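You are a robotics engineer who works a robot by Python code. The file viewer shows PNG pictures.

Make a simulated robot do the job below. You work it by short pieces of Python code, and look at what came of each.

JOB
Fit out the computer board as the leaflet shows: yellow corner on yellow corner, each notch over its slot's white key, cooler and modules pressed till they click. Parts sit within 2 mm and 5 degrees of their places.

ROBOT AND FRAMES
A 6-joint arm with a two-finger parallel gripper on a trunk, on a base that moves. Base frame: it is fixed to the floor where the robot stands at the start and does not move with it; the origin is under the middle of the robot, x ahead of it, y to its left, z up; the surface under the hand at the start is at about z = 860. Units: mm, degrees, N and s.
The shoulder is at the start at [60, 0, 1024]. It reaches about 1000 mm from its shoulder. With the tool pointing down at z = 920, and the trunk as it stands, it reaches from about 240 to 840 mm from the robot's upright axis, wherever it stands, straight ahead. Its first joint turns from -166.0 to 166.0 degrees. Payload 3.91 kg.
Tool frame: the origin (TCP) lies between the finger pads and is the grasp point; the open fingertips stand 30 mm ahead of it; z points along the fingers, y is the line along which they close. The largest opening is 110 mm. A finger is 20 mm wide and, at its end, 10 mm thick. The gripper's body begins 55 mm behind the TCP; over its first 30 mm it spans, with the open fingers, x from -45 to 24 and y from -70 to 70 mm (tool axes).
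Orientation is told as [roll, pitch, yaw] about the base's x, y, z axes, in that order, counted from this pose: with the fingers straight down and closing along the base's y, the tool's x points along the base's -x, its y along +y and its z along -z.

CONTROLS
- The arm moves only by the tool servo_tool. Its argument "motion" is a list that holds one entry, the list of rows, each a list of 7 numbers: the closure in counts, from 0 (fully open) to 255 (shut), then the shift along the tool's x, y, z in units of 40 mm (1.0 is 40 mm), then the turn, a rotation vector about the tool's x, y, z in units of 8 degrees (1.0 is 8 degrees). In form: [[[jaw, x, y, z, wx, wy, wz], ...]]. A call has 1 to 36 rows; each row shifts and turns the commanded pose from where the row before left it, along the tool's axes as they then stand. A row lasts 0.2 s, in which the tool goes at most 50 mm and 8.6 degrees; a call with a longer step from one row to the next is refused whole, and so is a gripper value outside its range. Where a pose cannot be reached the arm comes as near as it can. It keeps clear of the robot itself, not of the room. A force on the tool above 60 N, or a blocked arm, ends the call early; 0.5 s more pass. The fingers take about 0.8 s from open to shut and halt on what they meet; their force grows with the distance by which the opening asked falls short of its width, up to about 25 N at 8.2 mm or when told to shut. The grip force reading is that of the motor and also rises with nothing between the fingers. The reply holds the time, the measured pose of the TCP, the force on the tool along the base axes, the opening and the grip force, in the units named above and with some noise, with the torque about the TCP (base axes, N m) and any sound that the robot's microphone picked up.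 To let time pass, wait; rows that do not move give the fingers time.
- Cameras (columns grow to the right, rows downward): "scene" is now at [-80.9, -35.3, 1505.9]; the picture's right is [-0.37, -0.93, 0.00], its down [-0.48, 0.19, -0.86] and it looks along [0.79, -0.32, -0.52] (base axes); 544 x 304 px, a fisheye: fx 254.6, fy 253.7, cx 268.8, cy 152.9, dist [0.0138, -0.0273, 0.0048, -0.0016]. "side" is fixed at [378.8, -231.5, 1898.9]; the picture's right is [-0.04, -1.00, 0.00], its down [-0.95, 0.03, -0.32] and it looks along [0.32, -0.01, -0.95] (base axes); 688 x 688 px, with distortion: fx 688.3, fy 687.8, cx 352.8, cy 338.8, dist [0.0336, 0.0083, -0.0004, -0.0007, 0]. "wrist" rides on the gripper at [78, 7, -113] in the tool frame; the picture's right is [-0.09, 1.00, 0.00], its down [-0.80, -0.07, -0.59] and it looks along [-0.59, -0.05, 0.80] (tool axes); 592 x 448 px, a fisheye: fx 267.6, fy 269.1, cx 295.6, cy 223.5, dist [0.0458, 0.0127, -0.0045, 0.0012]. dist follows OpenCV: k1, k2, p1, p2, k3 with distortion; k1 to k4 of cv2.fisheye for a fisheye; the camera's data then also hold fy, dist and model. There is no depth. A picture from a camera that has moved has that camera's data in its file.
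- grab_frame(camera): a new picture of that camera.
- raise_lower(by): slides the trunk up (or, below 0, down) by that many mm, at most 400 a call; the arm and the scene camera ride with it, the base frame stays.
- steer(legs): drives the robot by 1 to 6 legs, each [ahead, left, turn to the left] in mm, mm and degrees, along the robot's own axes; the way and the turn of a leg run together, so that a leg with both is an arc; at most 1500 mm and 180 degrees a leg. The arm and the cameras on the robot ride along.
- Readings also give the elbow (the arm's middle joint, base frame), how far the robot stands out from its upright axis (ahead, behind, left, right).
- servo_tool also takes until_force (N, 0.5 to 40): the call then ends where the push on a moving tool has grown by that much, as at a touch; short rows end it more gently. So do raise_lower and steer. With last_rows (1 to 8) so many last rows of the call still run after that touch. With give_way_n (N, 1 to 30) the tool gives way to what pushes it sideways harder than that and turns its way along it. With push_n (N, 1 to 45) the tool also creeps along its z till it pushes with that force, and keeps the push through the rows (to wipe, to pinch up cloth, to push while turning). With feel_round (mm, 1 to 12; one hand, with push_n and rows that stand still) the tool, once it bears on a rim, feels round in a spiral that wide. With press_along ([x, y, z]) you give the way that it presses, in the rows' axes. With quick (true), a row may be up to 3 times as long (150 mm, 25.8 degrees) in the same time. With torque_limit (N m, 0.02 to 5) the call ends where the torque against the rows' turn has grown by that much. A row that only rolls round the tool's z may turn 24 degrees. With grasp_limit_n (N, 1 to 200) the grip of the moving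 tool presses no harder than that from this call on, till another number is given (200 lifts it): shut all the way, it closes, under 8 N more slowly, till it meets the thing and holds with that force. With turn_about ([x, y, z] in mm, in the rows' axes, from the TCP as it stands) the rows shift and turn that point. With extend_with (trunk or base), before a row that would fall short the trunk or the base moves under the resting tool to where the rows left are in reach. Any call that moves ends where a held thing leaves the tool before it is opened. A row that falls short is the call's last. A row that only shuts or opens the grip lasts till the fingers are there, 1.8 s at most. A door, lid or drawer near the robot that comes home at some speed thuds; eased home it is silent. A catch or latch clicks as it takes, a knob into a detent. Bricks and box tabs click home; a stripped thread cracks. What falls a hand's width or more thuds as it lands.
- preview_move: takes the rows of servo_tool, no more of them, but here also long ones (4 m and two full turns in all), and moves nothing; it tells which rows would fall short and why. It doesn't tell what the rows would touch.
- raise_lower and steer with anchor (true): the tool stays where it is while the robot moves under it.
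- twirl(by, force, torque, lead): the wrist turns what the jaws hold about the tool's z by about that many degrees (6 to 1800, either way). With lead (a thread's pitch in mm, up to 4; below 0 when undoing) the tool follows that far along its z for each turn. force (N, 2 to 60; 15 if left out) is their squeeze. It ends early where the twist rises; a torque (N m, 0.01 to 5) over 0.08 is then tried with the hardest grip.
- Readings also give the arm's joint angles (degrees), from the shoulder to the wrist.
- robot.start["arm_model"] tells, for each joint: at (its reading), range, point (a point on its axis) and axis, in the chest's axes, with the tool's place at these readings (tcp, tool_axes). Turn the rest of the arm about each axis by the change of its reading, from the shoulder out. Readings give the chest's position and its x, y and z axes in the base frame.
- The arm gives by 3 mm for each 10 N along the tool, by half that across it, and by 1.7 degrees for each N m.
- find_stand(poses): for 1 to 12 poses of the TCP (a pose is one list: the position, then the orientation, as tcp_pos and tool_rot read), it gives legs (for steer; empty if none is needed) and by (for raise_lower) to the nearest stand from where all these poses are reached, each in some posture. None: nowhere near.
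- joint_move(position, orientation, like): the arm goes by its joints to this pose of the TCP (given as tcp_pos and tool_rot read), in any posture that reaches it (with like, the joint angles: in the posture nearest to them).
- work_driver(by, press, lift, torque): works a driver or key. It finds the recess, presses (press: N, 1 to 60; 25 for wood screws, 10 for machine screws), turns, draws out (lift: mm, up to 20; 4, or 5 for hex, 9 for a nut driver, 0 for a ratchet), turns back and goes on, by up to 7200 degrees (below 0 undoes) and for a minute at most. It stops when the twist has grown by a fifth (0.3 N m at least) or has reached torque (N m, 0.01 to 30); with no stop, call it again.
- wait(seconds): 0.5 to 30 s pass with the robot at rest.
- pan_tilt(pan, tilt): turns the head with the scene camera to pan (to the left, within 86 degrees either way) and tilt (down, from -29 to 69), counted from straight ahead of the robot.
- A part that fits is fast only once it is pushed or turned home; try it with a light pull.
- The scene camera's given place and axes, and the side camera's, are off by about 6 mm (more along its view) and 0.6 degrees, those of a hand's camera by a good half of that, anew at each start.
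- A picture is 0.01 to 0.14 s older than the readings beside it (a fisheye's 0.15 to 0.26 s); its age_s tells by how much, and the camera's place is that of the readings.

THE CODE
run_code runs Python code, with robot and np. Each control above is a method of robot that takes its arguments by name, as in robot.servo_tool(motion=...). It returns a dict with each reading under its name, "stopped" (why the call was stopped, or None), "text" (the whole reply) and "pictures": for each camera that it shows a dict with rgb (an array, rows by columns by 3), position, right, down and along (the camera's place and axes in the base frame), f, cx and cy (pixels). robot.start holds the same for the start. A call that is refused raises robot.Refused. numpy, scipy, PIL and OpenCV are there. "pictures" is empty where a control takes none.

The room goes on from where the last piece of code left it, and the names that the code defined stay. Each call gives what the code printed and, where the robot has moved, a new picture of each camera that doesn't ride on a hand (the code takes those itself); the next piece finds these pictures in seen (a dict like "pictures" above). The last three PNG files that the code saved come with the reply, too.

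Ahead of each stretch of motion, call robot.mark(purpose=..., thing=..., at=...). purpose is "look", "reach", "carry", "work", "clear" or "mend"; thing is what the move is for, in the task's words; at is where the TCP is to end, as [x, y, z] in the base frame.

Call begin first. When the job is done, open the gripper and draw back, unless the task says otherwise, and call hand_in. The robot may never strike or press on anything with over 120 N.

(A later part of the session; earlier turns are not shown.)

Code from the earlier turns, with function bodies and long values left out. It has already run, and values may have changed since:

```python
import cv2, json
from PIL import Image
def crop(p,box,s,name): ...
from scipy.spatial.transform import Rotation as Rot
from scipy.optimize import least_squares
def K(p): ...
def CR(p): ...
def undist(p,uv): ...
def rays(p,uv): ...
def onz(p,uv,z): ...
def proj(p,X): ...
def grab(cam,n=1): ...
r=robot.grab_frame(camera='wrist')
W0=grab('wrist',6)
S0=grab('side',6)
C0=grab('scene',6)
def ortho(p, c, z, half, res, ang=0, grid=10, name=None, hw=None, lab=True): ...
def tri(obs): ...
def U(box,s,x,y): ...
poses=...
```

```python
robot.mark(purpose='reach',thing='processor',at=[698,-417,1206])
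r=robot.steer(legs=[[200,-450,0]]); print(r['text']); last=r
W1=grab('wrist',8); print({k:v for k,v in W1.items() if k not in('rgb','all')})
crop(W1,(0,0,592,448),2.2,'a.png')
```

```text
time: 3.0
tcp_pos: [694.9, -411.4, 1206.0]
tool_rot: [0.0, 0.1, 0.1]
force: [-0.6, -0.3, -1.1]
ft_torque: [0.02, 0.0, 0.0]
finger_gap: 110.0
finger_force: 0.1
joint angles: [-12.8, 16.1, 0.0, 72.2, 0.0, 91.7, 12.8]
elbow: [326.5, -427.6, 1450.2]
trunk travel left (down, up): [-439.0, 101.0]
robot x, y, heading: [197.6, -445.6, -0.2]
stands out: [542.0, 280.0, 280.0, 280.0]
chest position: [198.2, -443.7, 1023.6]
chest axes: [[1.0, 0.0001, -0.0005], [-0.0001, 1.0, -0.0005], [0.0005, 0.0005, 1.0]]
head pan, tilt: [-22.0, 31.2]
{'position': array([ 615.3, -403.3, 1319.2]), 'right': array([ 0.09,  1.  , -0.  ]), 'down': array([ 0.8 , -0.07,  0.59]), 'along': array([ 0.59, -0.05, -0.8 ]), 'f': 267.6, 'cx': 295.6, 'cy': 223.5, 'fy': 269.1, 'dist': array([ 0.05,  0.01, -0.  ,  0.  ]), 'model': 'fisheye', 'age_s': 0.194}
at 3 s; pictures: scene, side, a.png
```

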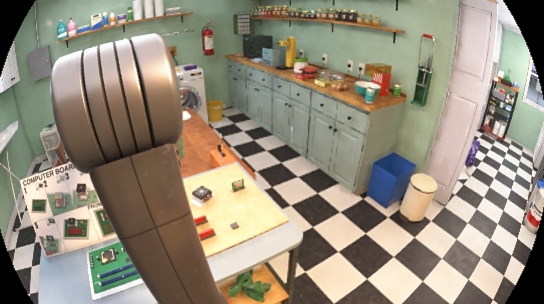

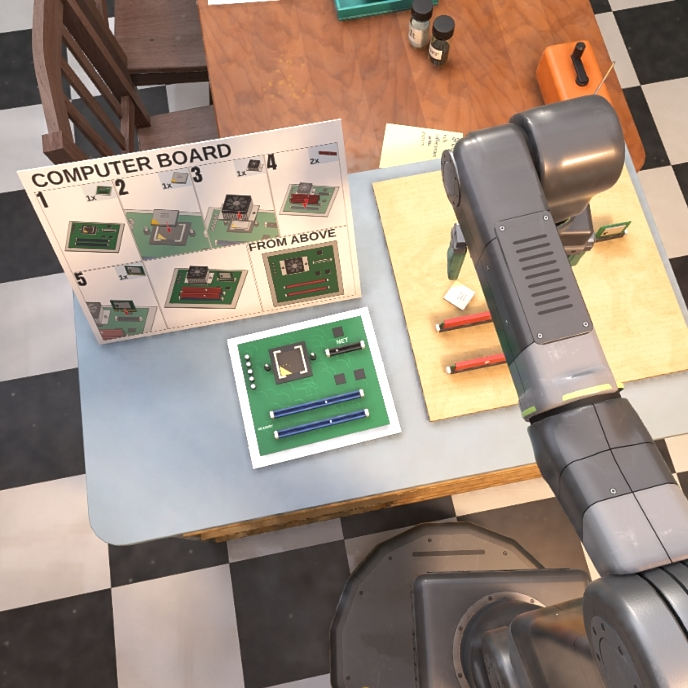

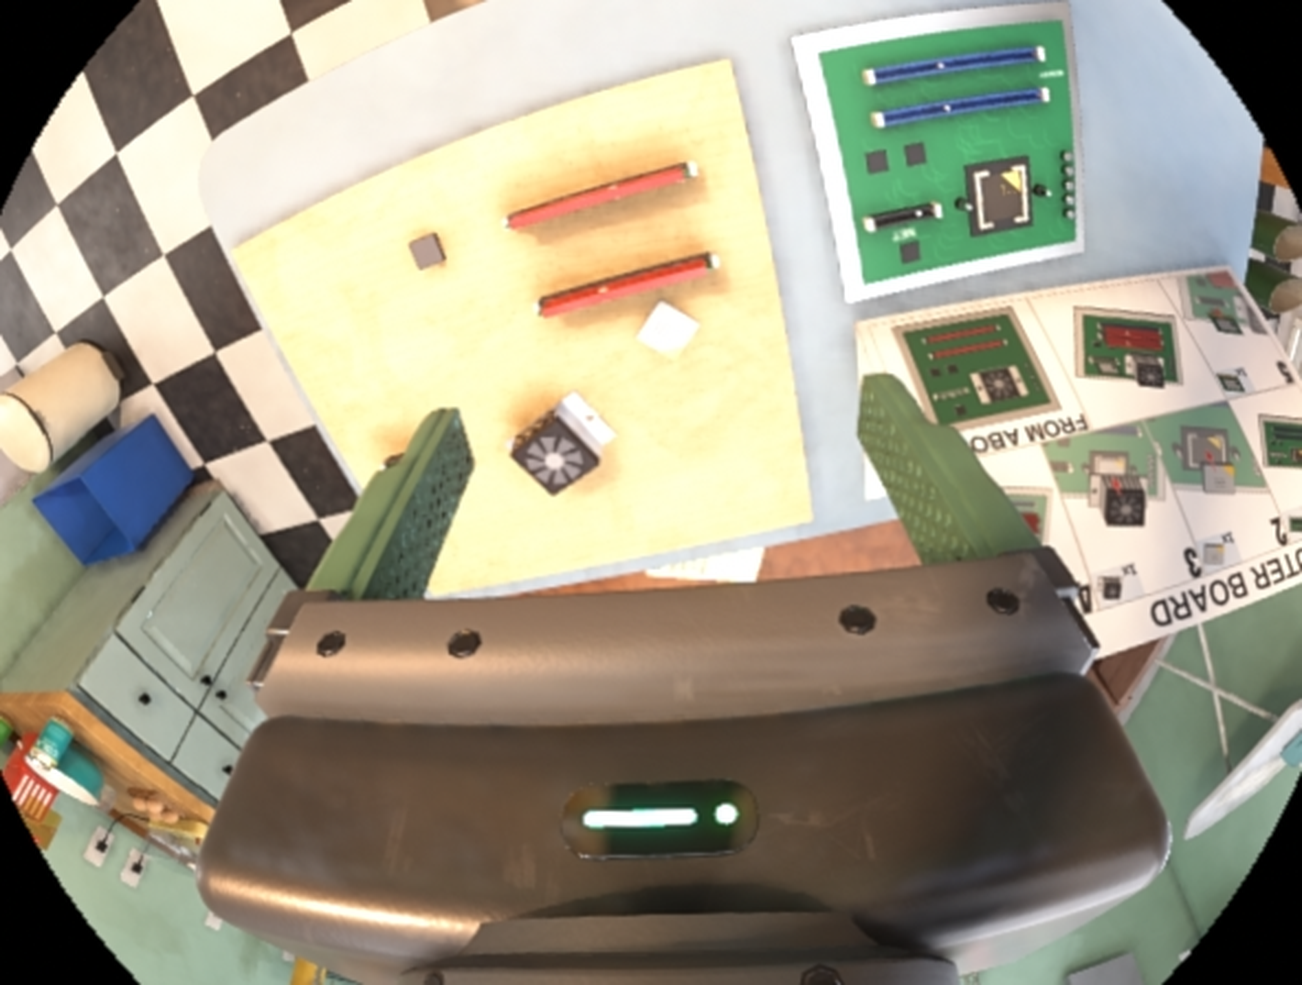

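```python
R0=np.diag([-1.,1,-1])
def RT(rpy): return Rot.from_euler('xyz',rpy,degrees=True).as_matrix()@R0
def RPY(R): return Rot.from_matrix(R@R0).as_euler('xyz',degrees=True)
def cnt(gap): return float(np.clip(255*(1-gap/110),0,255))
def rows_from(poses,jaws,p0,Rr):
    rows=[];p=np.array(p0,float);R=Rr
    for (q,Q),j in zip(poses,jaws):
        d=R.T@(q-p)/40; w=np.degrees(Rot.from_matrix(R.T@Q).as_rotvec())/8
        rows.append([float(j),*map(float,d),*map(float,w)]); p=q;R=Q
    return rows
def plan(start,wps,step=40,astep=8,nmin=2,smooth=25):
    # start, wps: [x,y,z,r,p,yaw]; rounded polyline, eased at both ends
    P=np.array([start]+list(wps),float); k=step/astep
    seg=np.maximum(np.linalg.norm(np.diff(P[:,:3],axis=0),axis=1),k*np.linalg.norm(np.diff(P[:,3:],axis=0),axis=1))+1e-6
    s=np.r_[0,np.cumsum(seg)]; L=s[-1]
    def at(t):
        t=np.atleast_1d(t); out=np.array([np.interp(t,s,P[:,i]) for i in range(6)]).T
        out+=np.minimum(t,0)[:,None]*(P[1]-P[0])/seg[0]+np.maximum(t-L,0)[:,None]*(P[-1]-P[-2])/seg[-1]
        return out
    sm=min(smooth,seg[0]*.5,seg[-1]*.5)
    n=nmin
    while True:
        w=np.minimum(1,np.minimum(np.arange(n)+1,np.arange(n)[::-1]+1)/2.5)
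        if L*w.max()/w.sum()<=step*w.max(): break
        n+=1
    ts=np.cumsum(w)/w.sum()*L
    Q=[at(t+np.linspace(-sm,sm,21)).mean(0) for t in ts]; Q[-1]=P[-1]
    return [(q[:3],RT(q[3:])) for q in Q]
LOG=[]
def meas(r): return np.r_[r['tcp_pos'],r['tool_rot']].astype(float)
def show(r):
    skip=('elbow','trunk','robot x','stands','chest','head')
    print(' | '.join(l for l in r['text'].split('\n') if not l.startswith(skip)))
def go(wps,jaw,start=None,step=40,astep=8,nmin=2,hold=0,smooth=25,**kw):
    global cmd,last,JAW
    st=cmd if start is None else start
    ps=plan(st,wps,step,astep,nmin,smooth)
    rows=rows_from(ps,[jaw]*len(ps),st[:3],RT(st[3:]))+[[jaw,0,0,0,0,0,0]]*hold
    r=robot.servo_tool(motion=[rows],**kw); last=r; JAW=jaw
    cmd=np.array(wps[-1],float) if not r['stopped'] else meas(r)
    LOG.append((cmd.copy(),{k:v for k,v in r.items() if k!='pictures'}))
    show(r); print('rows',len(rows),'meas-cmd',meas(r)-cmd, 'chest',r['chest position'],list(r['pictures'].keys()))
    return r
VIEWS={}
def view(name,n=8):
    p=grab('wrist',n); p['meas']=meas(last); p['cmd']=cmd.copy(); p['gap']=last['finger_gap']; p['q']=last['joint angles']; p['chest']=last['chest position']; VIEWS[name]=p
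    R=RT(p['meas'][3:]); print(name,'cam in tool',R.T@(p['position']-p['meas'][:3]), np.degrees(Rot.from_matrix(R.T@CR(p)).as_rotvec()))
    return p
W0['meas']=meas(robot.start); W1['meas']=meas(last); VIEWS['W0']=W0;VIEWS['W1']=W1
for p in (W0,W1):
    R=RT(p['meas'][3:]); print('cam in tool',R.T@(p['position']-p['meas'][:3]), np.degrees(Rot.from_matrix(R.T@CR(p)).as_rotvec()))
print('cpu',tri([(W0,U((0,0),2.2,294,545)),(W1,U((0,0),2.2,669,331))]), onz(W1,U((0,0),2.2,669,331),865))
print('nr',tri([(W0,U((0,0),2.2,296,356)),(W1,U((0,0),2.2,792,37))]))
print('fl',tri([(W0,U((0,0),2.2,601,473)),(W1,U((0,0),2.2,1084,251))]))
print('sheet',tri([(W0,U((0,0),2.2,263,378)),(W1,U((0,0),2.2,730,58))]))
cmd=np.array([694.5,-411,1206,0,0,0.1])
robot.mark(purpose='reach',thing='processor',at=[790,-417,990])
go([[790,-417,990,0,0,-38]],cnt(56))
W2=view('W2'); crop(W2,(0,0,592,300),2.4,'a.png')
ortho(W2,(790,-417),865,60,.125,-38,10,'b.png')
```

```text
cam in tool [  79.49    6.54 -114.4 ] [-27.53 -30.16  91.57]
cam in tool [  79.78    8.24 -113.06] [-27.57 -30.26  91.57]
cpu (array([ 786.66, -404.26,  871.75]), [array([-0.1, -0.1]), array([0.1, 0.2])]) [[ 788.94 -404.39  865.  ]]
nr (array([ 569.81, -300.86,  865.57]), [array([-0.4, -0.5]), array([0.4, 0.8])])
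fl (array([723.13, -35.2 , 868.2 ]), [array([-0.3, -0.6]), array([0.3, 0.6])])
sheet (array([ 584.22, -345.66,  868.09]), [array([-0.4, -0.5]), array([0.4, 0.8])])
time: 5.5 | tcp_pos: [789.4, -416.8, 989.9] | tool_rot: [-0.2, 0.0, -38.0] | force: [-1.5, -0.7, 1.3] | ft_torque: [0.0, 0.0, 0.02] | finger_gap: 56.3 | finger_force: 0.1 | joint angles: [-9.8, 37.7, 0.0, 77.6, -0.1, 64.8, 47.9] | joints allow a turn about the tool's z of: [120.0, -220.0]
rows 8 meas-cmd [-0.6  0.2 -0.1 -0.2  0.   0. ] chest [200.5, -442.1, 1024.1] []
W2 cam in tool [  78.11    7.48 -113.53] [-27.54 -30.18  91.45]
at 6 s; pictures: scene, side, a.png, b.png
```

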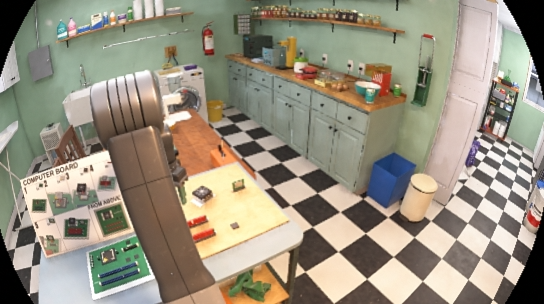

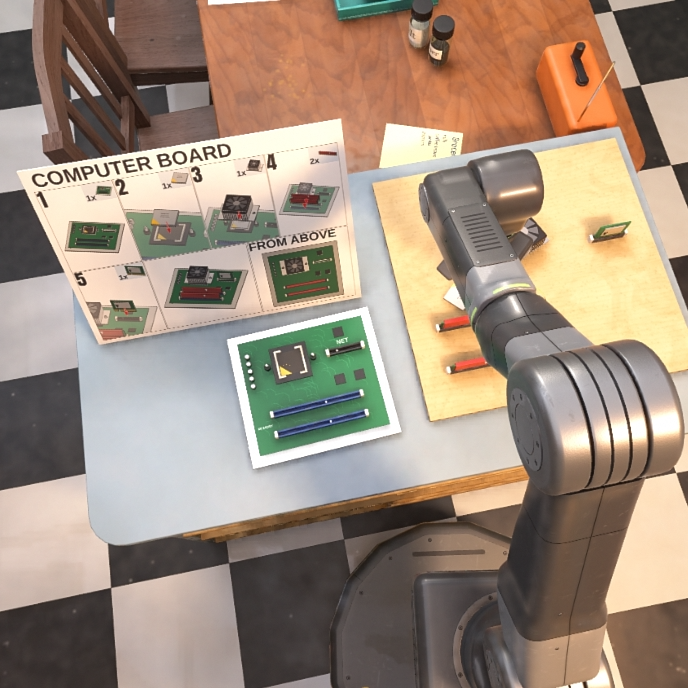

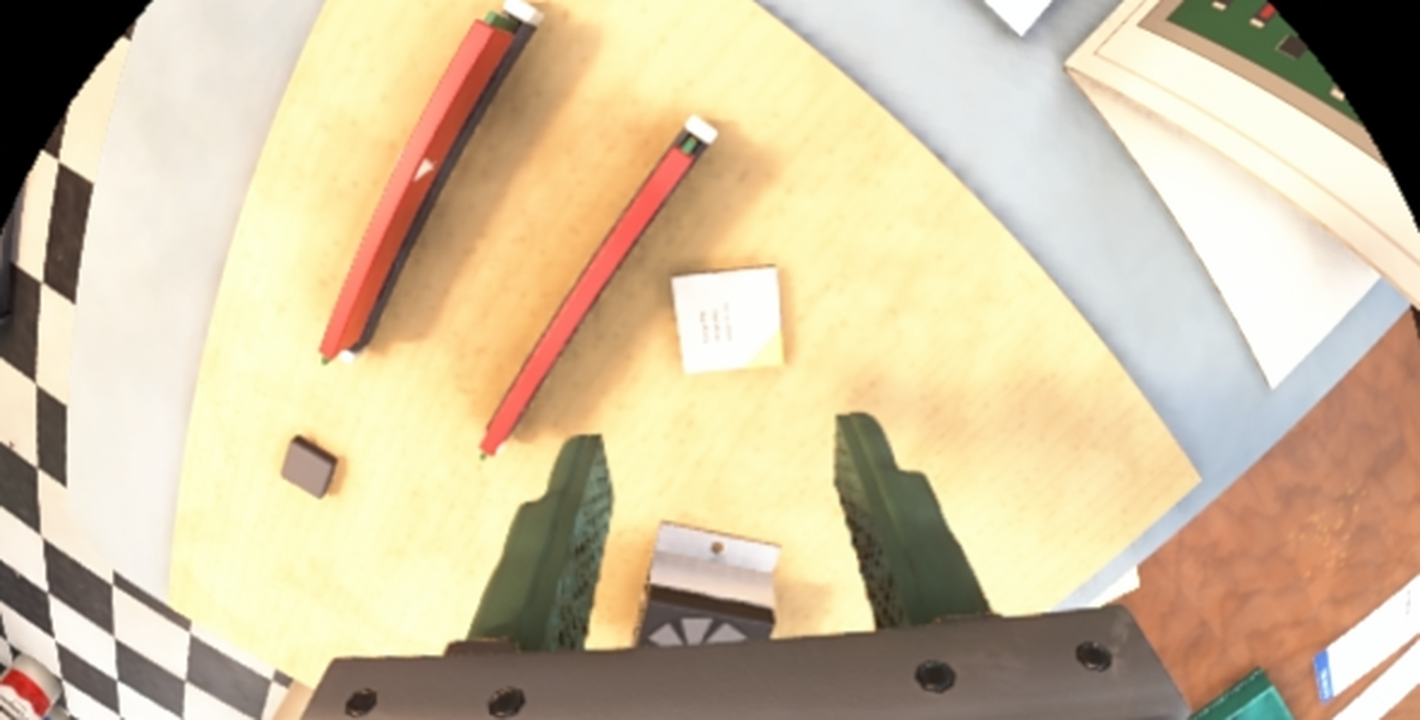

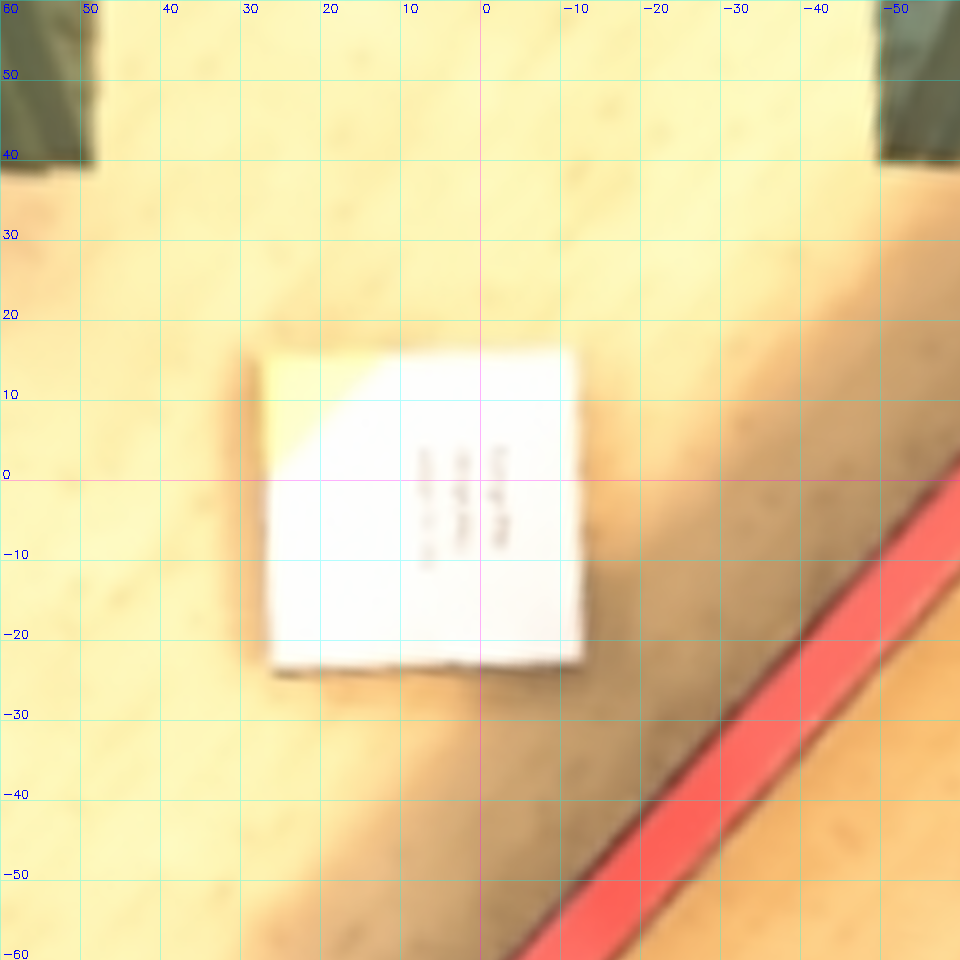

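```python
Rm=Rot.from_matrix([RT(p['meas'][3:]).T@CR(p) for p in (W0,W1,W2)]).mean().as_matrix(); tm=np.array([78.4,7.2,-113.3])
def with_pose(p,R,t):
    q=dict(p); q['position']=np.array(t,float); q['right'],q['down'],q['along']=R[:,0],R[:,1],R[:,2]; return q
def plane(p,o,a,b,ra,rb,res,grid=5,gain=1):
    # columns along a (range ra), rows along b (range rb)
    A=np.arange(ra[0],ra[1],res*np.sign(ra[1]-ra[0]));B=np.arange(rb[0],rb[1],res*np.sign(rb[1]-rb[0]))
    X=np.array(o,float)+A[None,:,None]*np.array(a,float)+B[:,None,None]*np.array(b,float)
    uv=proj(p,X.reshape(-1,3)).reshape(len(B),len(A),2).astype(np.float32)
    im=cv2.remap(p['rgb'],uv[...,0],uv[...,1],cv2.INTER_CUBIC)
    if gain!=1: im=(255*(im/255.)**(1/gain)).astype(np.uint8)
    if grid:
        ov=im.copy()
        ga=np.arange(np.ceil(min(ra)/grid)*grid,max(ra),grid);gb=np.arange(np.ceil(min(rb)/grid)*grid,max(rb),grid)
        for g in ga: k=int(round(abs(g-ra[0])/res)); cv2.line(ov,(k,0),(k,len(B)),(0,255,255) if g else (255,0,255),1)
        for g in gb: k=int(round(abs(g-rb[0])/res)); cv2.line(ov,(0,k),(len(A),k),(0,255,255) if g else (255,0,255),1)
        im=cv2.addWeighted(im,.7,ov,.3,0)
        for g in ga: k=int(round(abs(g-ra[0])/res)); cv2.putText(im,'%g'%g,(k+2,12),0,.4,(0,0,255),1)
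        for g in gb: k=int(round(abs(g-rb[0])/res)); cv2.putText(im,'%g'%g,(2,k-2),0,.4,(0,0,255),1)
    return im
def save(ims,name,ax=1): Image.fromarray(np.concatenate(ims,ax) if isinstance(ims,list) else ims).save(name)
T1=with_pose(W1,Rm,tm);T2=with_pose(W2,Rm,tm);T0=with_pose(W0,Rm,tm)
save([plane(T1,(0,-55+2.5,0),(1,0,0),(0,0,1),(-30,30),(-40,50),.1,gain=1.5),plane(T0,(0,55+2.5,0),(1,0,0),(0,0,1),(-30,30),(-40,50),.1,gain=1.2)],'a.png')
crop(W1,(160,160,440,280),5,'b.png')
crop(W2,(200,160,420,280),6.5,'c.png')
```

```text
at 6 s; pictures: a.png, b.png, c.png
```

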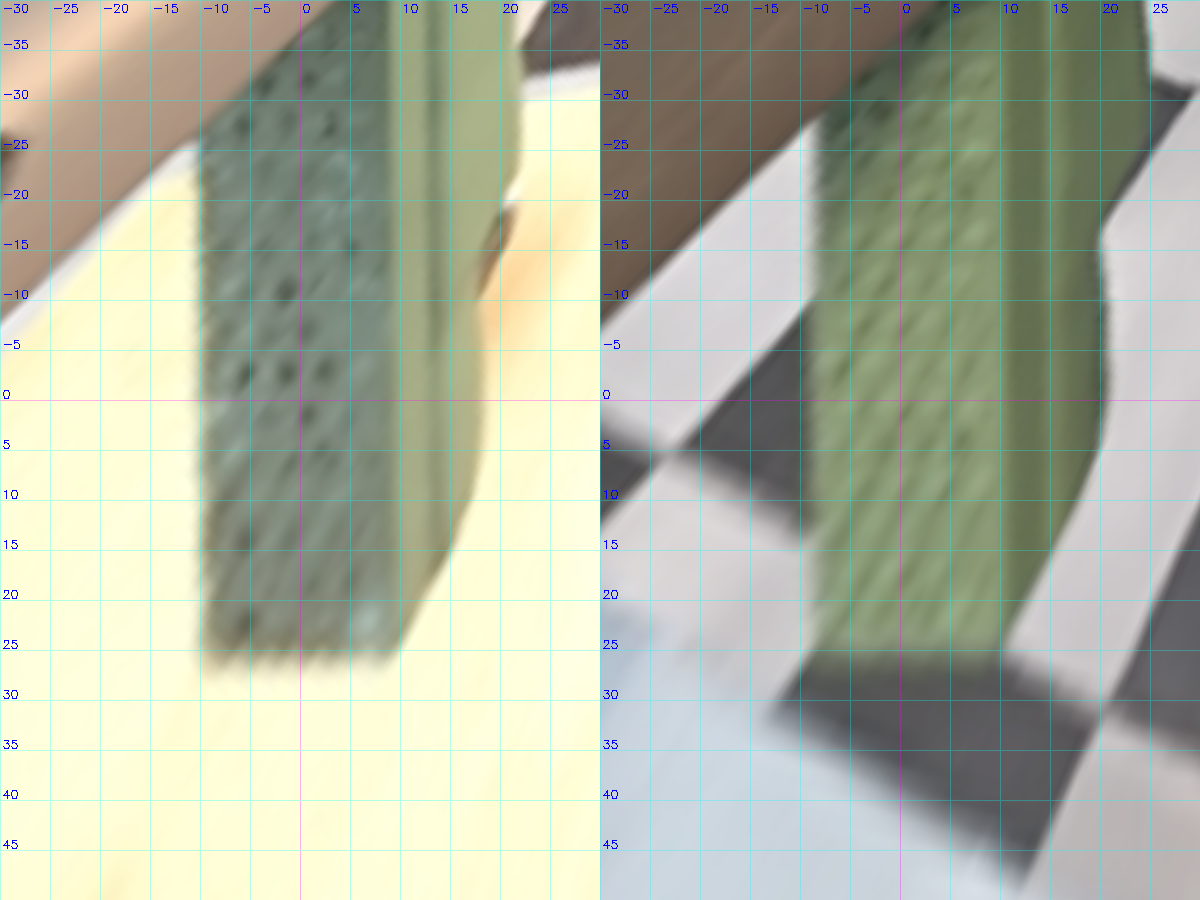

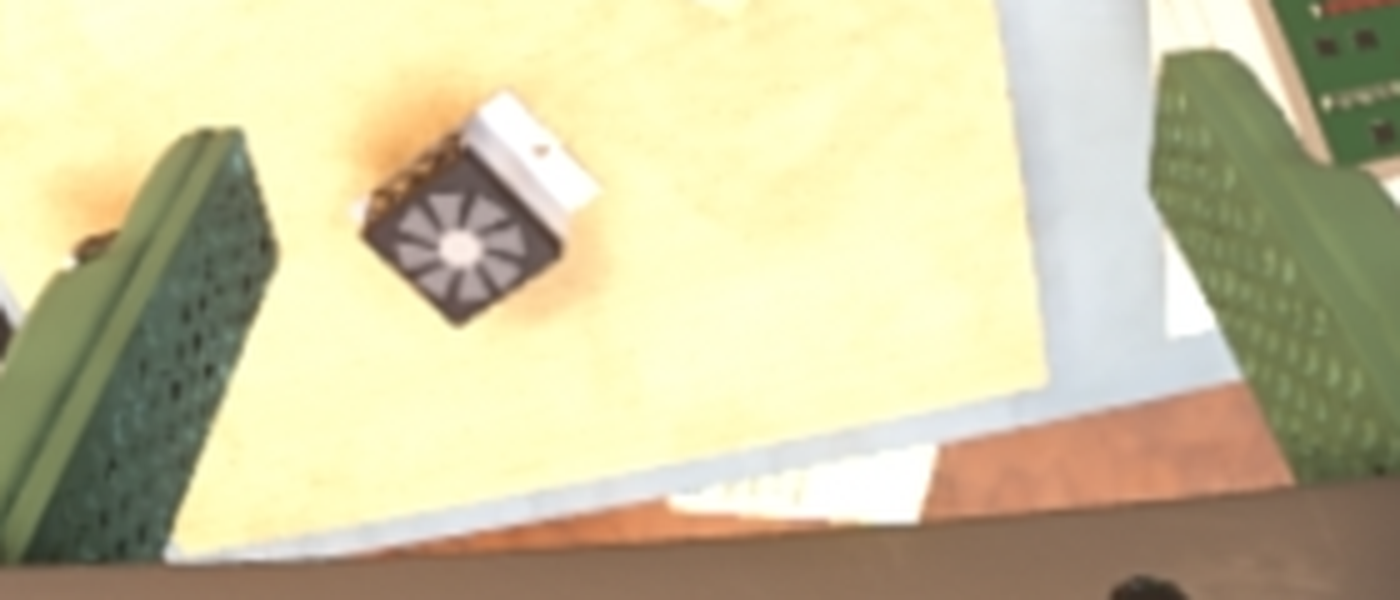

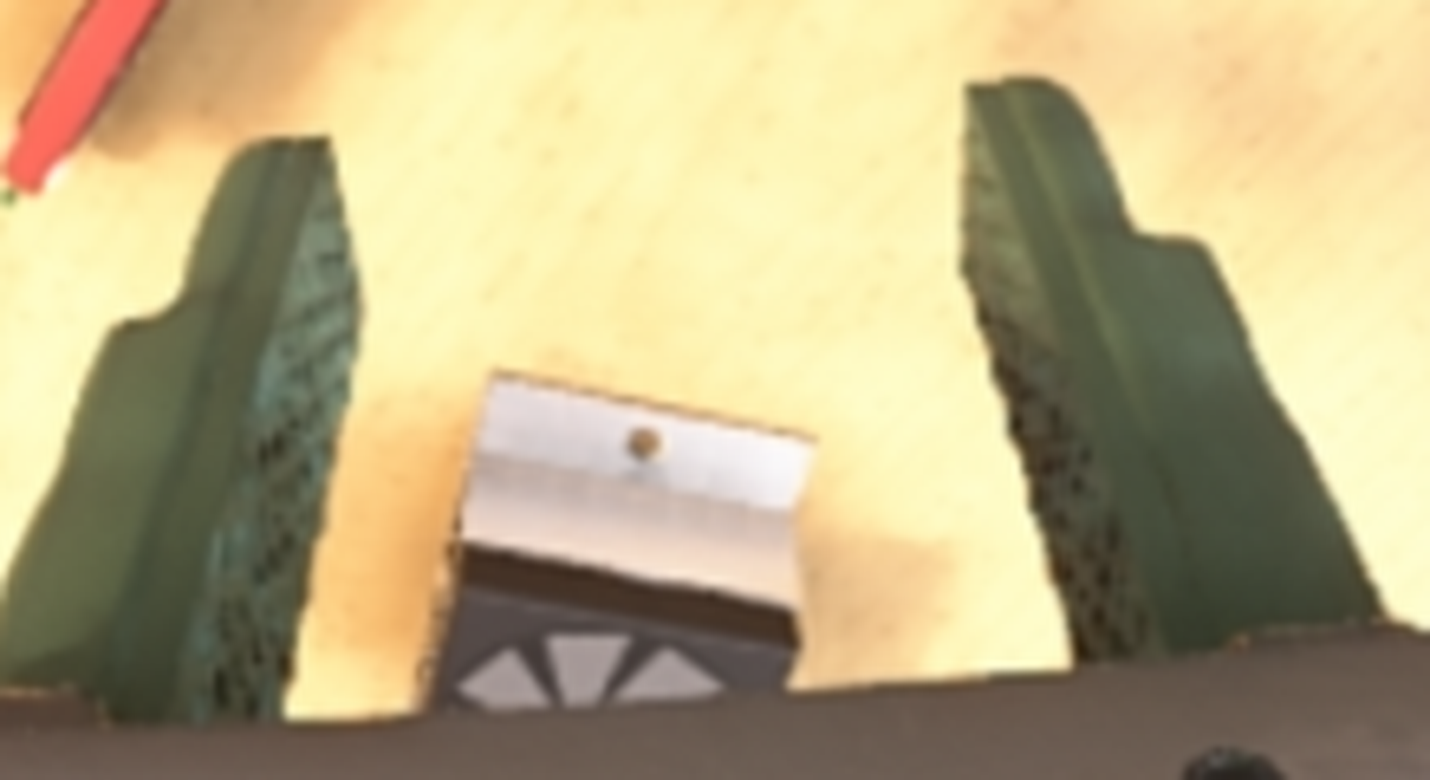

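```python
def tiles(p,uvs,name,h=12,s=10,cols=5):
    ts=[]
    for k,uv in uvs.items():
        M=np.array([[1/s,0,uv[0]-h],[0,1/s,uv[1]-h]])
        t=cv2.warpAffine(p['rgb'],M,(2*h*s,2*h*s),flags=cv2.INTER_CUBIC|cv2.WARP_INVERSE_MAP)
        c=h*s
        for a,b in(((c-14,c),(c-4,c)),((c+4,c),(c+14,c)),((c,c-14),(c,c-4)),((c,c+4),(c,c+14))): cv2.line(t,a,b,(0,80,255),1)
        cv2.putText(t,str(k),(3,14),0,.5,(255,0,255),1); t[-1]=0;t[:,-1]=0; ts.append(t)
    while len(ts)%cols: ts.append(ts[0]*0)
    save([np.concatenate(ts[i:i+cols],1) for i in range(0,len(ts),cols)],name,0)
crop(W1,(170,15,400,245),5.5,'a.png')
crop(W2,(100,0,360,260),5,'b.png')
crop(W1,(350,0,510,150),8,'c.png')
```

```text
at 6 s; pictures: a.png, b.png, c.png
```

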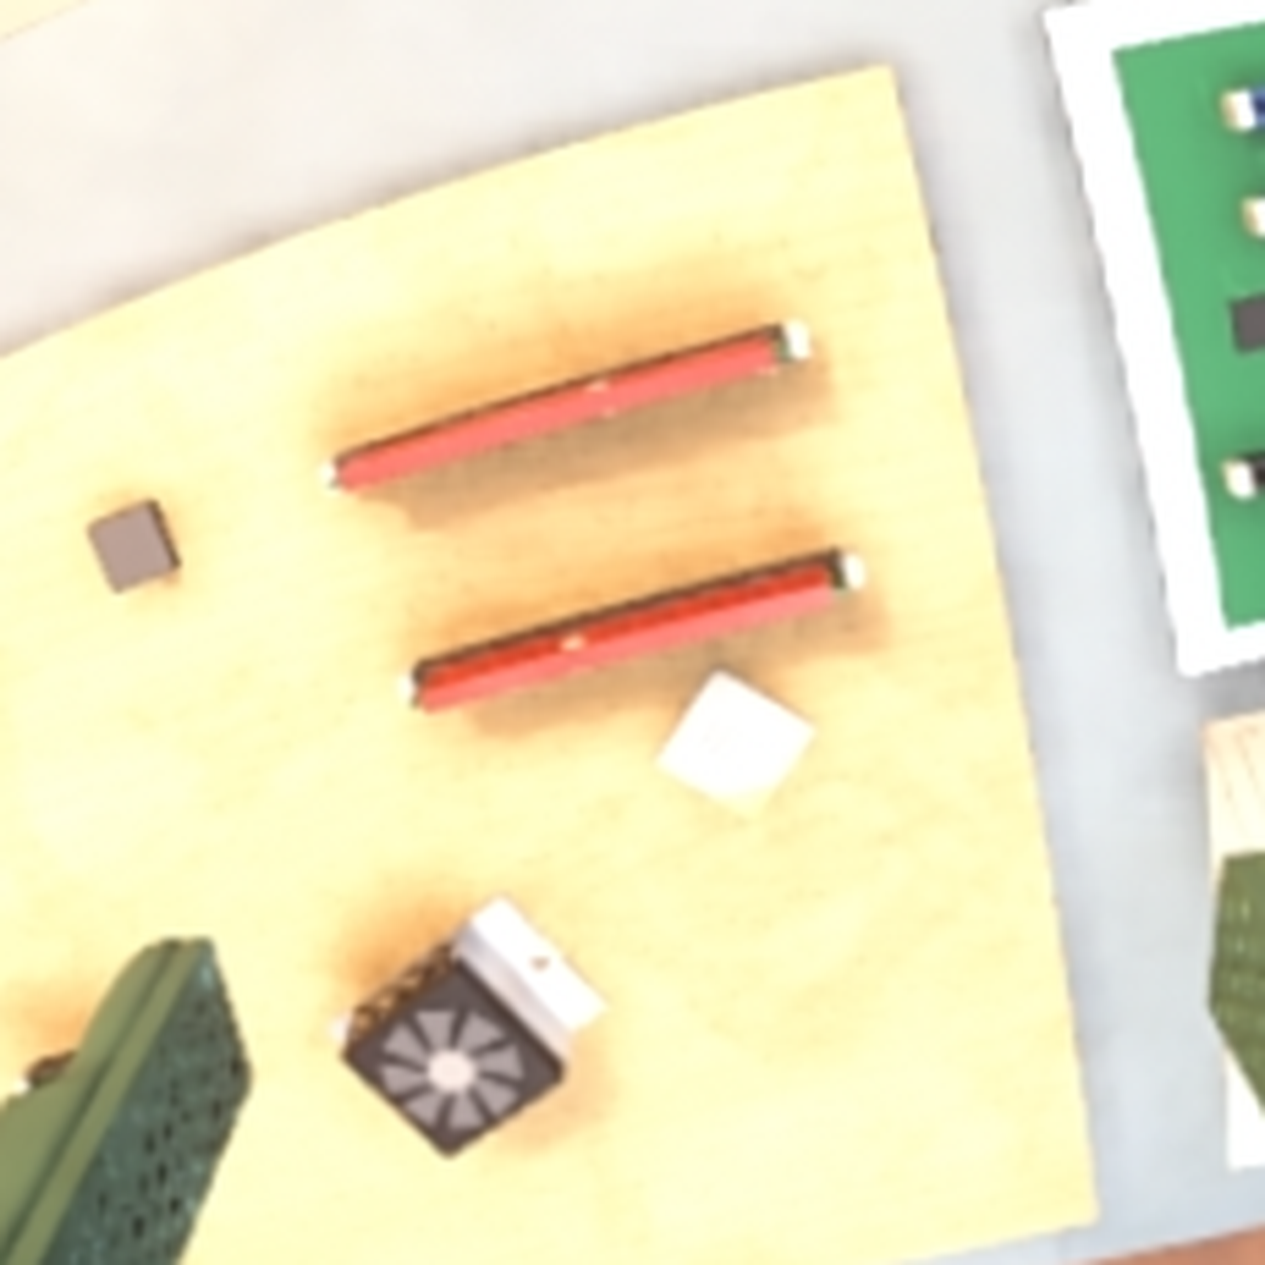

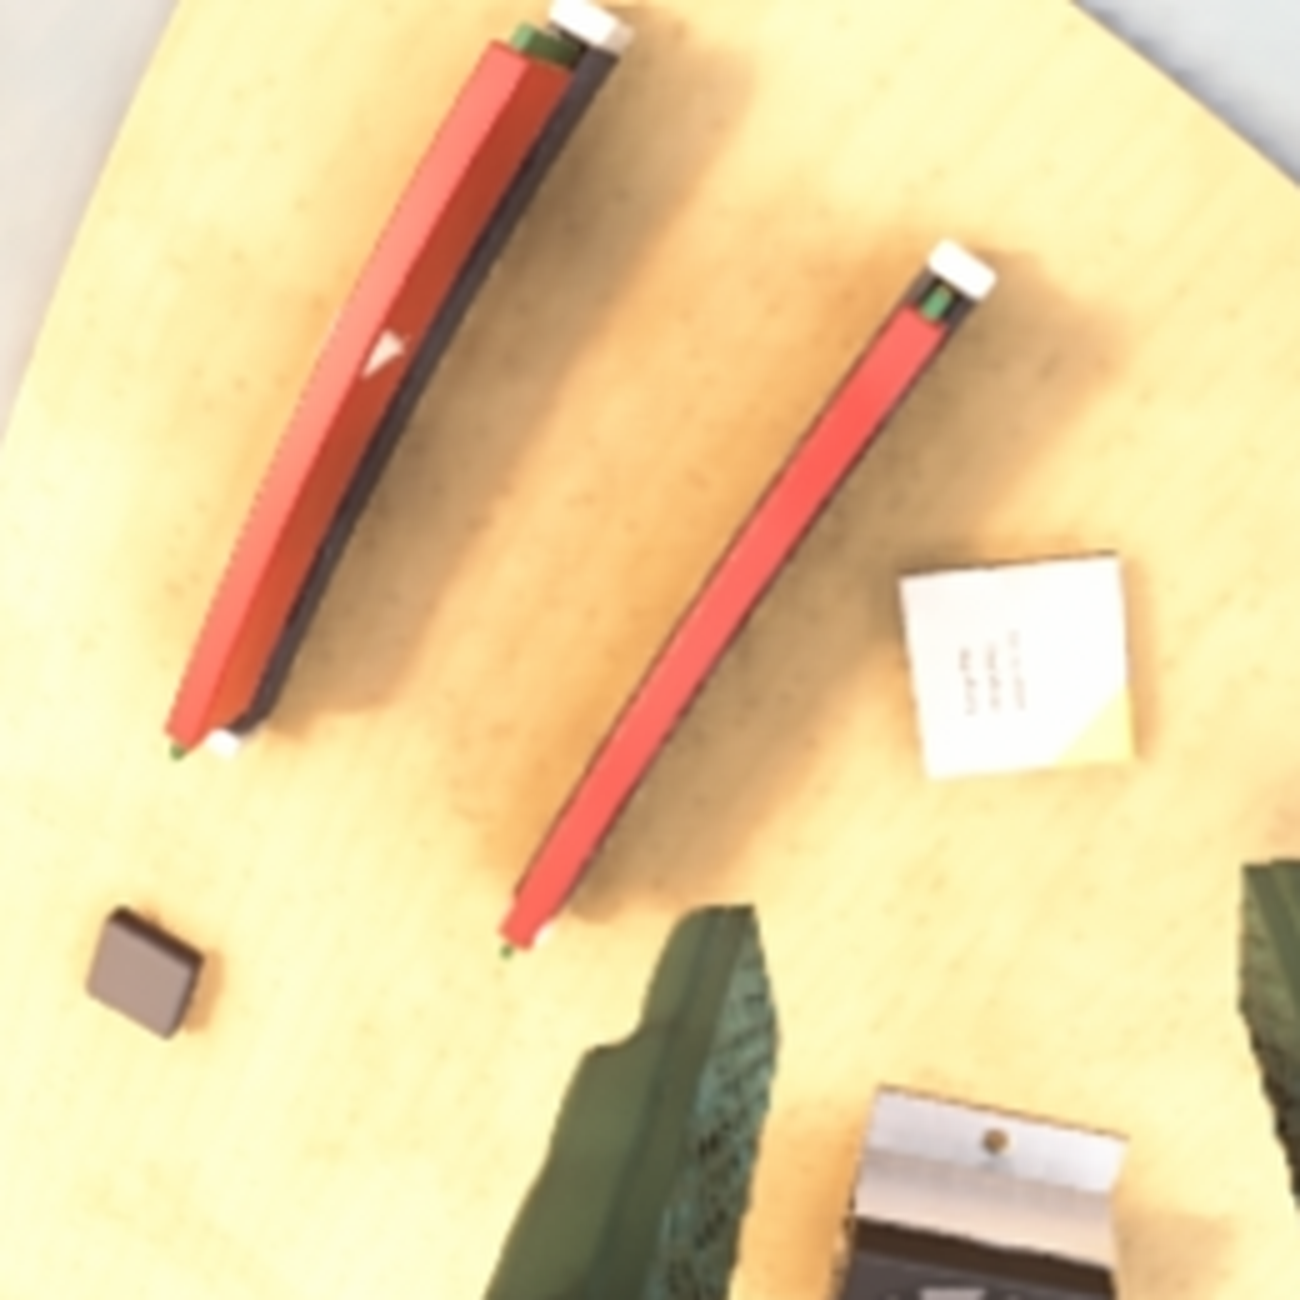

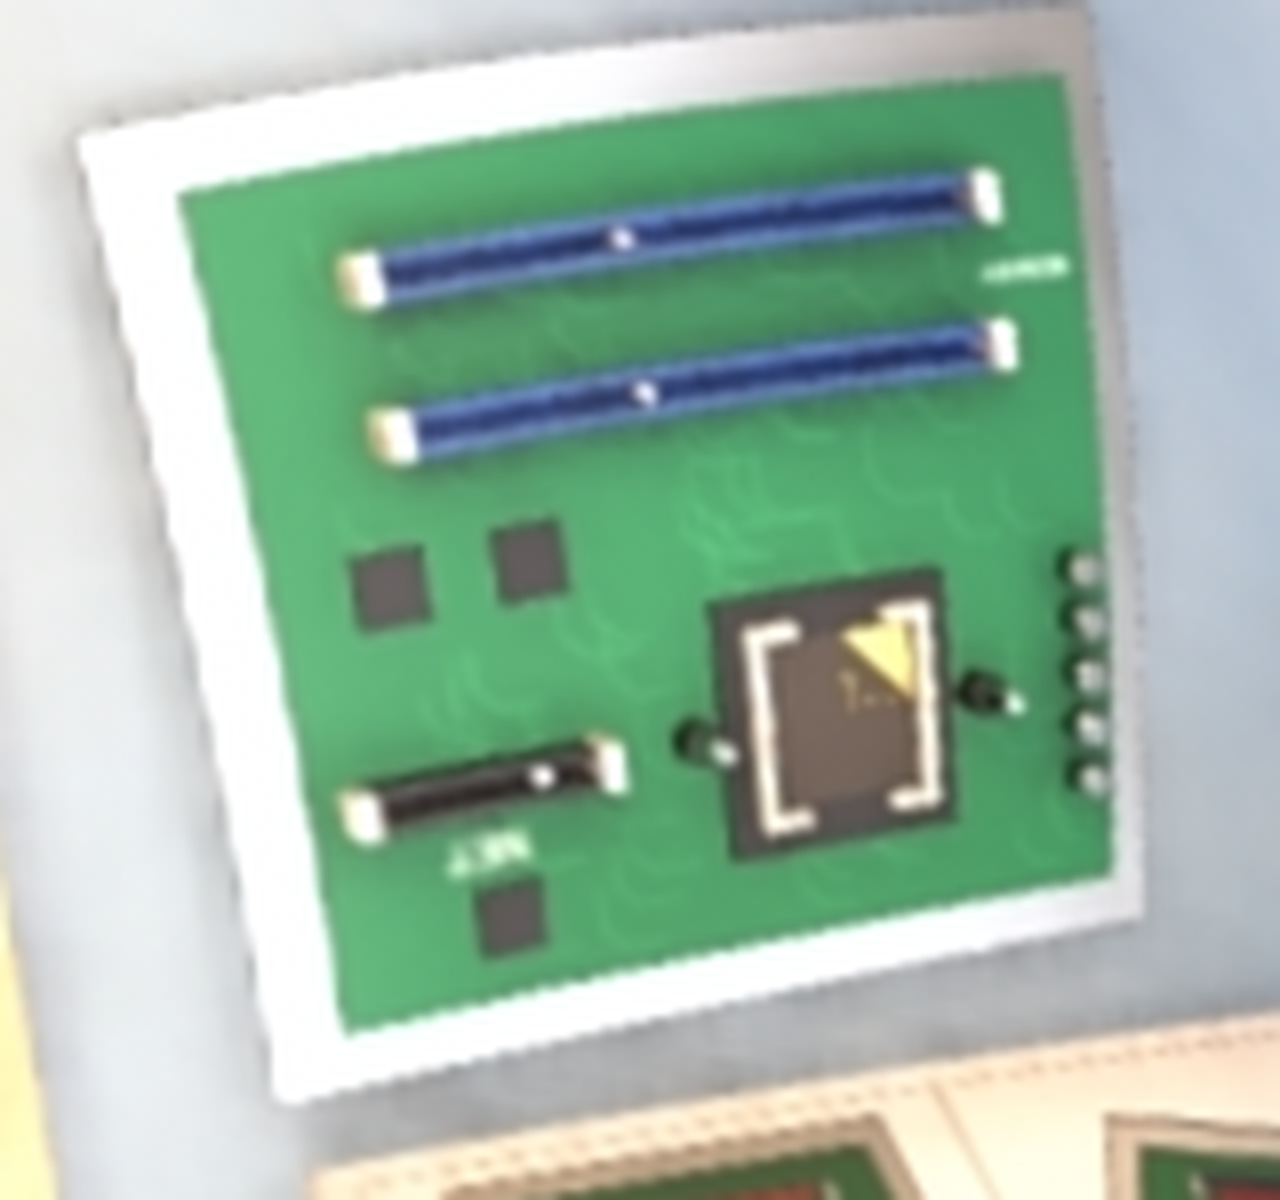

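```python
OBS={}
def add(v,box,s,**f):
    for k,xy in f.items(): OBS.setdefault(v,{})[k]=U(box,s,*xy)
add('W1',(170,15),5.5,blk=(129,546),cpuN=(720,669),cpuL=(817,731),cpuR=(655,762),hole=(541,962),flN=(501,895),flF=(607,1004),hub=(453,1072),shNL=(890,63),shFL=(1100,1218),capAL=(852,572),capBL=(797,340))
add('W1',(350,0),8,wNR=(76,133),wFR=(278,1108),wFL=(1143,914),gNR=(178,193),gFR=(343,1038),gFL=(1113,874),gNL=(1063,72),chR=(391,587),chL=(529,562),chF=(511,917),key1=(622,238),key2=(645,393),keyN=(542,775))
add('W2',(100,0),5,blk=(139,979),cpuN=(900,578),cpuL=(1118,555),cpuR=(929,779),cpuY=(1134,760),hole=(995,1140),flN=(879,1088),flF=(1130,1140),capAL=(962,267))
add('W2',(0,0),2.4,shFL=(1201,481),wFR=(1022,35))
add('S',(420,190),5,blk=(800,771),hole=(404,311),flN=(443,385),flF=(336,262),hub=(516,206),capAL=(89,688),capBL=(143,897))
add('S',(435,272),16,cpuN=(452,612),cpuL=(133,408),cpuR=(645,330),cpuY=(337,122))
add('S',(215,295),6,wNR=(1122,820),wFR=(915,67),wFL=(72,268),wNL=(228,1045),gNR=(1050,771),gFR=(876,122),gFL=(134,299),gNL=(272,967),chR=(870,475),chL=(751,504),chF=(738,221),key1=(695,758),key2=(667,640),keyN=(732,331))
add('S',(0,0),1,shNL=(429.5,419.5),shFL=(373,182.5))
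add('W0',(0,0),2.2,wNL=(512,263),wNR=(296,356),wFL=(601,473),shNL=(263,378))
FING=[(U((160,160),5,243,128),(10,-55,30)),(U((160,160),5,281,250),(-10,-55,30)),(U((160,160),5,1162,53),(10,55,30)),(U((160,160),5,1148,190),(-10,55,30)),
(U((200,160),6.5,331,136),(10,-28.1,30)),(U((200,160),6.5,366,305),(-10,-28.1,30)),(U((200,160),6.5,965,86),(10,28.1,30)),(U((200,160),6.5,958,262),(-10,28.1,30))]
def rv(w): return Rot.from_rotvec(np.radians(w)).as_matrix()
def toolpose(p):
    # best guess of the tool's pose at a wrist picture: reading, camera data, command
    Rc=CR(p)@Rm.T; tc=p['position']-Rc@tm
    Rs=[Rc,RT(p['meas'][3:])]; ts=[tc,p['meas'][:3]]
    return Rot.from_matrix(Rs).mean().as_matrix(),np.mean(ts,0)
PTS={};CAM={};TOOL={};MOUNT=np.zeros(6)
def wcam(p,m,d=np.zeros(6)):
    R,t=p['tp'] if 'tp' in p else toolpose(p)
    R=rv(d[3:])@R; t=t+d[:3]
    return with_pose(p,R@rv(m[3:])@Rm,t+R@(tm+m[:3]))
def tcam(p,m=None):
    m=MOUNT if m is None else m
    return with_pose(p,rv(m[3:])@Rm,tm+m[:3])
SIG={}
def BA(extra=None,verbose=True):
    global MOUNT,SIDE
    vs=[v for v in OBS if v!='S']
    for v in vs: VIEWS[v]['tp']=toolpose(VIEWS[v])
    names=sorted({k for v in OBS for k in OBS[v] if sum(k in OBS[w] for w in OBS)>=2})
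    c0={v:CAM.get(v) or (wcam(VIEWS[v],MOUNT) if v!='S' else S0) for v in OBS}
    X0=np.array([PTS[k] if k in PTS else tri([(c0[v],OBS[v][k]) for v in OBS if k in OBS[v]])[0] for k in names])
    idx={v:([names.index(k) for k in OBS[v] if k in names],np.array([OBS[v][k] for k in OBS[v] if k in names])) for v in OBS}
    n0=12+6*len(vs)
    def cams(x):
        c={v:wcam(VIEWS[v],x[:6],x[12+6*i:18+6*i]) for i,v in enumerate(vs)}
        c['S']=with_pose(S0,rv(x[9:12])@CR(S0),S0['position']+x[6:9]); return c
    def f(x):
        X=x[n0:].reshape(-1,3); c=cams(x)
        res=[x[:3]/3,x[3:6]/.3,x[6:9]/[6,6,10],x[9:12]/.6]
        for i,v in enumerate(vs): res.append(x[12+6*i:18+6*i]/SIG.get(v,[.5,.5,.5,.07,.07,.07]))
        for v in OBS:
            e=((proj(c[v],X[idx[v][0]])-idx[v][1])/.35).ravel(); res.append(e/(1+(e/3)**2)**.25)
        res.append(((proj(tcam(W1,x[:6]),[b for a,b in FING])-[a for a,b in FING])/.8).ravel())
        if extra: res.append(np.array(extra(dict(zip(names,X)))))
        return np.concatenate(res)
    s=least_squares(f,np.r_[MOUNT,np.zeros(n0-6),X0.ravel()],method='lm',max_nfev=30*(n0+X0.size))
    x=s.x; sd=np.sqrt(np.diag(np.linalg.pinv(s.jac.T@s.jac)))
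    MOUNT=x[:6]; CAM.update(cams(x)); X=x[n0:].reshape(-1,3); PTS.update(dict(zip(names,X)))
    print('cost',2*s.cost,len(s.fun)-len(x),'mount',MOUNT,'sd',sd[:6],'side',x[6:12])
    for i,v in enumerate(vs):
        d=x[12+6*i:18+6*i]; R,t=VIEWS[v]['tp']; TOOL[v]=np.r_[t+d[:3],RPY(rv(d[3:])@R)]
        print(v,'d',d,'tool',TOOL[v])
    for v in OBS:
        e=proj(CAM[v],X[idx[v][0]])-idx[v][1]
        bad=[(names[i],ee.round(1)) for i,ee in zip(idx[v][0],e) if np.hypot(*ee)>.9]
        if bad: print(' bad',v,bad)
    if verbose:
        for i,k in enumerate(names):
            if verbose is True or k.startswith(verbose): print(k,X[i],sd[n0+3*i:n0+3*i+3])
SIG['W0']=[1.5,1.5,.7,.07,.07,.15]
BA()
tiles(W0,{k:proj(CAM['W0'],PTS[k])[0] for k in ['wNL','wNR','wFL','gNL','gNR','gFL','chR','chL','key1','key2','shNL','blk','capAL','capBL','hub']},'a.png')
tiles(S0,{k:proj(CAM['S'],PTS[k])[0] for k in ['shNL','shFL','wNL','wNR','wFR']},'b.png')
```

```text
cost 63.72830682294827 69 mount [ 0.6  -2.    4.3   0.19 -0.27  0.24] sd [0.52 0.44 0.58 0.14 0.15 0.14] side [ 0.69  4.27 -4.96  0.01  0.11  0.32]
W1 d [ 0.16  0.08  0.    0.03 -0.03 -0.04] tool [ 694.42 -410.84 1205.92    0.03    0.05    0.03]
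W2 d [-0.04 -0.03 -0.07  0.   -0.   -0.01] tool [ 789.58 -416.78  989.94   -0.21    0.    -37.96]
W0 d [-1.19 -0.66  0.16 -0.03  0.02  0.09] tool [ 496.33   31.81 1206.48   -0.02    0.04    0.18]
 bad W1 [('shFL', array([-0.9,  0.3]))]
blk [ 697.96 -589.61  873.53] [0.79 1.04 1.53]
capAL [ 731.04 -370.15  878.44] [0.7  0.62 1.97]
capBL [ 662.28 -382.23  878.34] [0.96 0.75 3.41]
chF [ 730.83 -214.2   871.26] [1.18 1.   2.55]
chL [ 654.4  -215.59  871.46] [1.02 1.02 2.4 ]
chR [ 660.37 -246.3   873.72] [0.99 0.95 2.48]
cpuL [ 782.71 -383.42  874.41] [1.05 0.67 3.08]
cpuN [ 760.85 -412.98  873.13] [0.81 0.76 2.4 ]
cpuR [ 791.27 -435.91  870.45] [1.03 0.92 2.68]
cpuY [ 811.97 -405.25  876.09] [ 4.56  2.29 12.02]
flF [ 879.2  -462.08  871.1 ] [1.67 1.1  2.7 ]
flN [ 834.69 -493.55  867.79] [1.17 1.11 2.28]
gFL [715.19 -56.47 869.32] [1.35 1.44 2.38]
gFR [ 757.76 -251.24  870.74] [1.26 0.91 2.76]
gNL [540.28 -94.47 869.92] [1.19 1.41 2.2 ]
gNR [ 583.09 -288.79  870.28] [0.9  0.91 2.45]
hole [ 859.42 -482.76  871.92] [1.36 1.11 2.4 ]
hub [ 876.37 -511.61  911.29] [4.15 2.15 7.21]
key1 [ 587.83 -200.07  876.73] [0.99 1.09 2.23]
key2 [ 618.36 -193.6   876.09] [1.01 1.09 2.26]
keyN [ 698.65 -212.06  877.18] [1.09 1.01 2.44]
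shFL [ 997.01 -280.43  867.61] [1.86 0.98 2.04]
shNL [ 586.25 -350.    865.8 ] [0.86 0.84 1.99]
wFL [726.14 -39.64 863.36] [1.36 1.27 2.01]
wFR [ 775.48 -262.6   864.05] [0.92 0.87 1.74]
wNL [522.34 -83.2  864.51] [1.3  1.28 3.07]
wNR [ 571.36 -306.44  862.04] [0.88 0.89 1.89]
at 6 s; pictures: a.png, b.png
```

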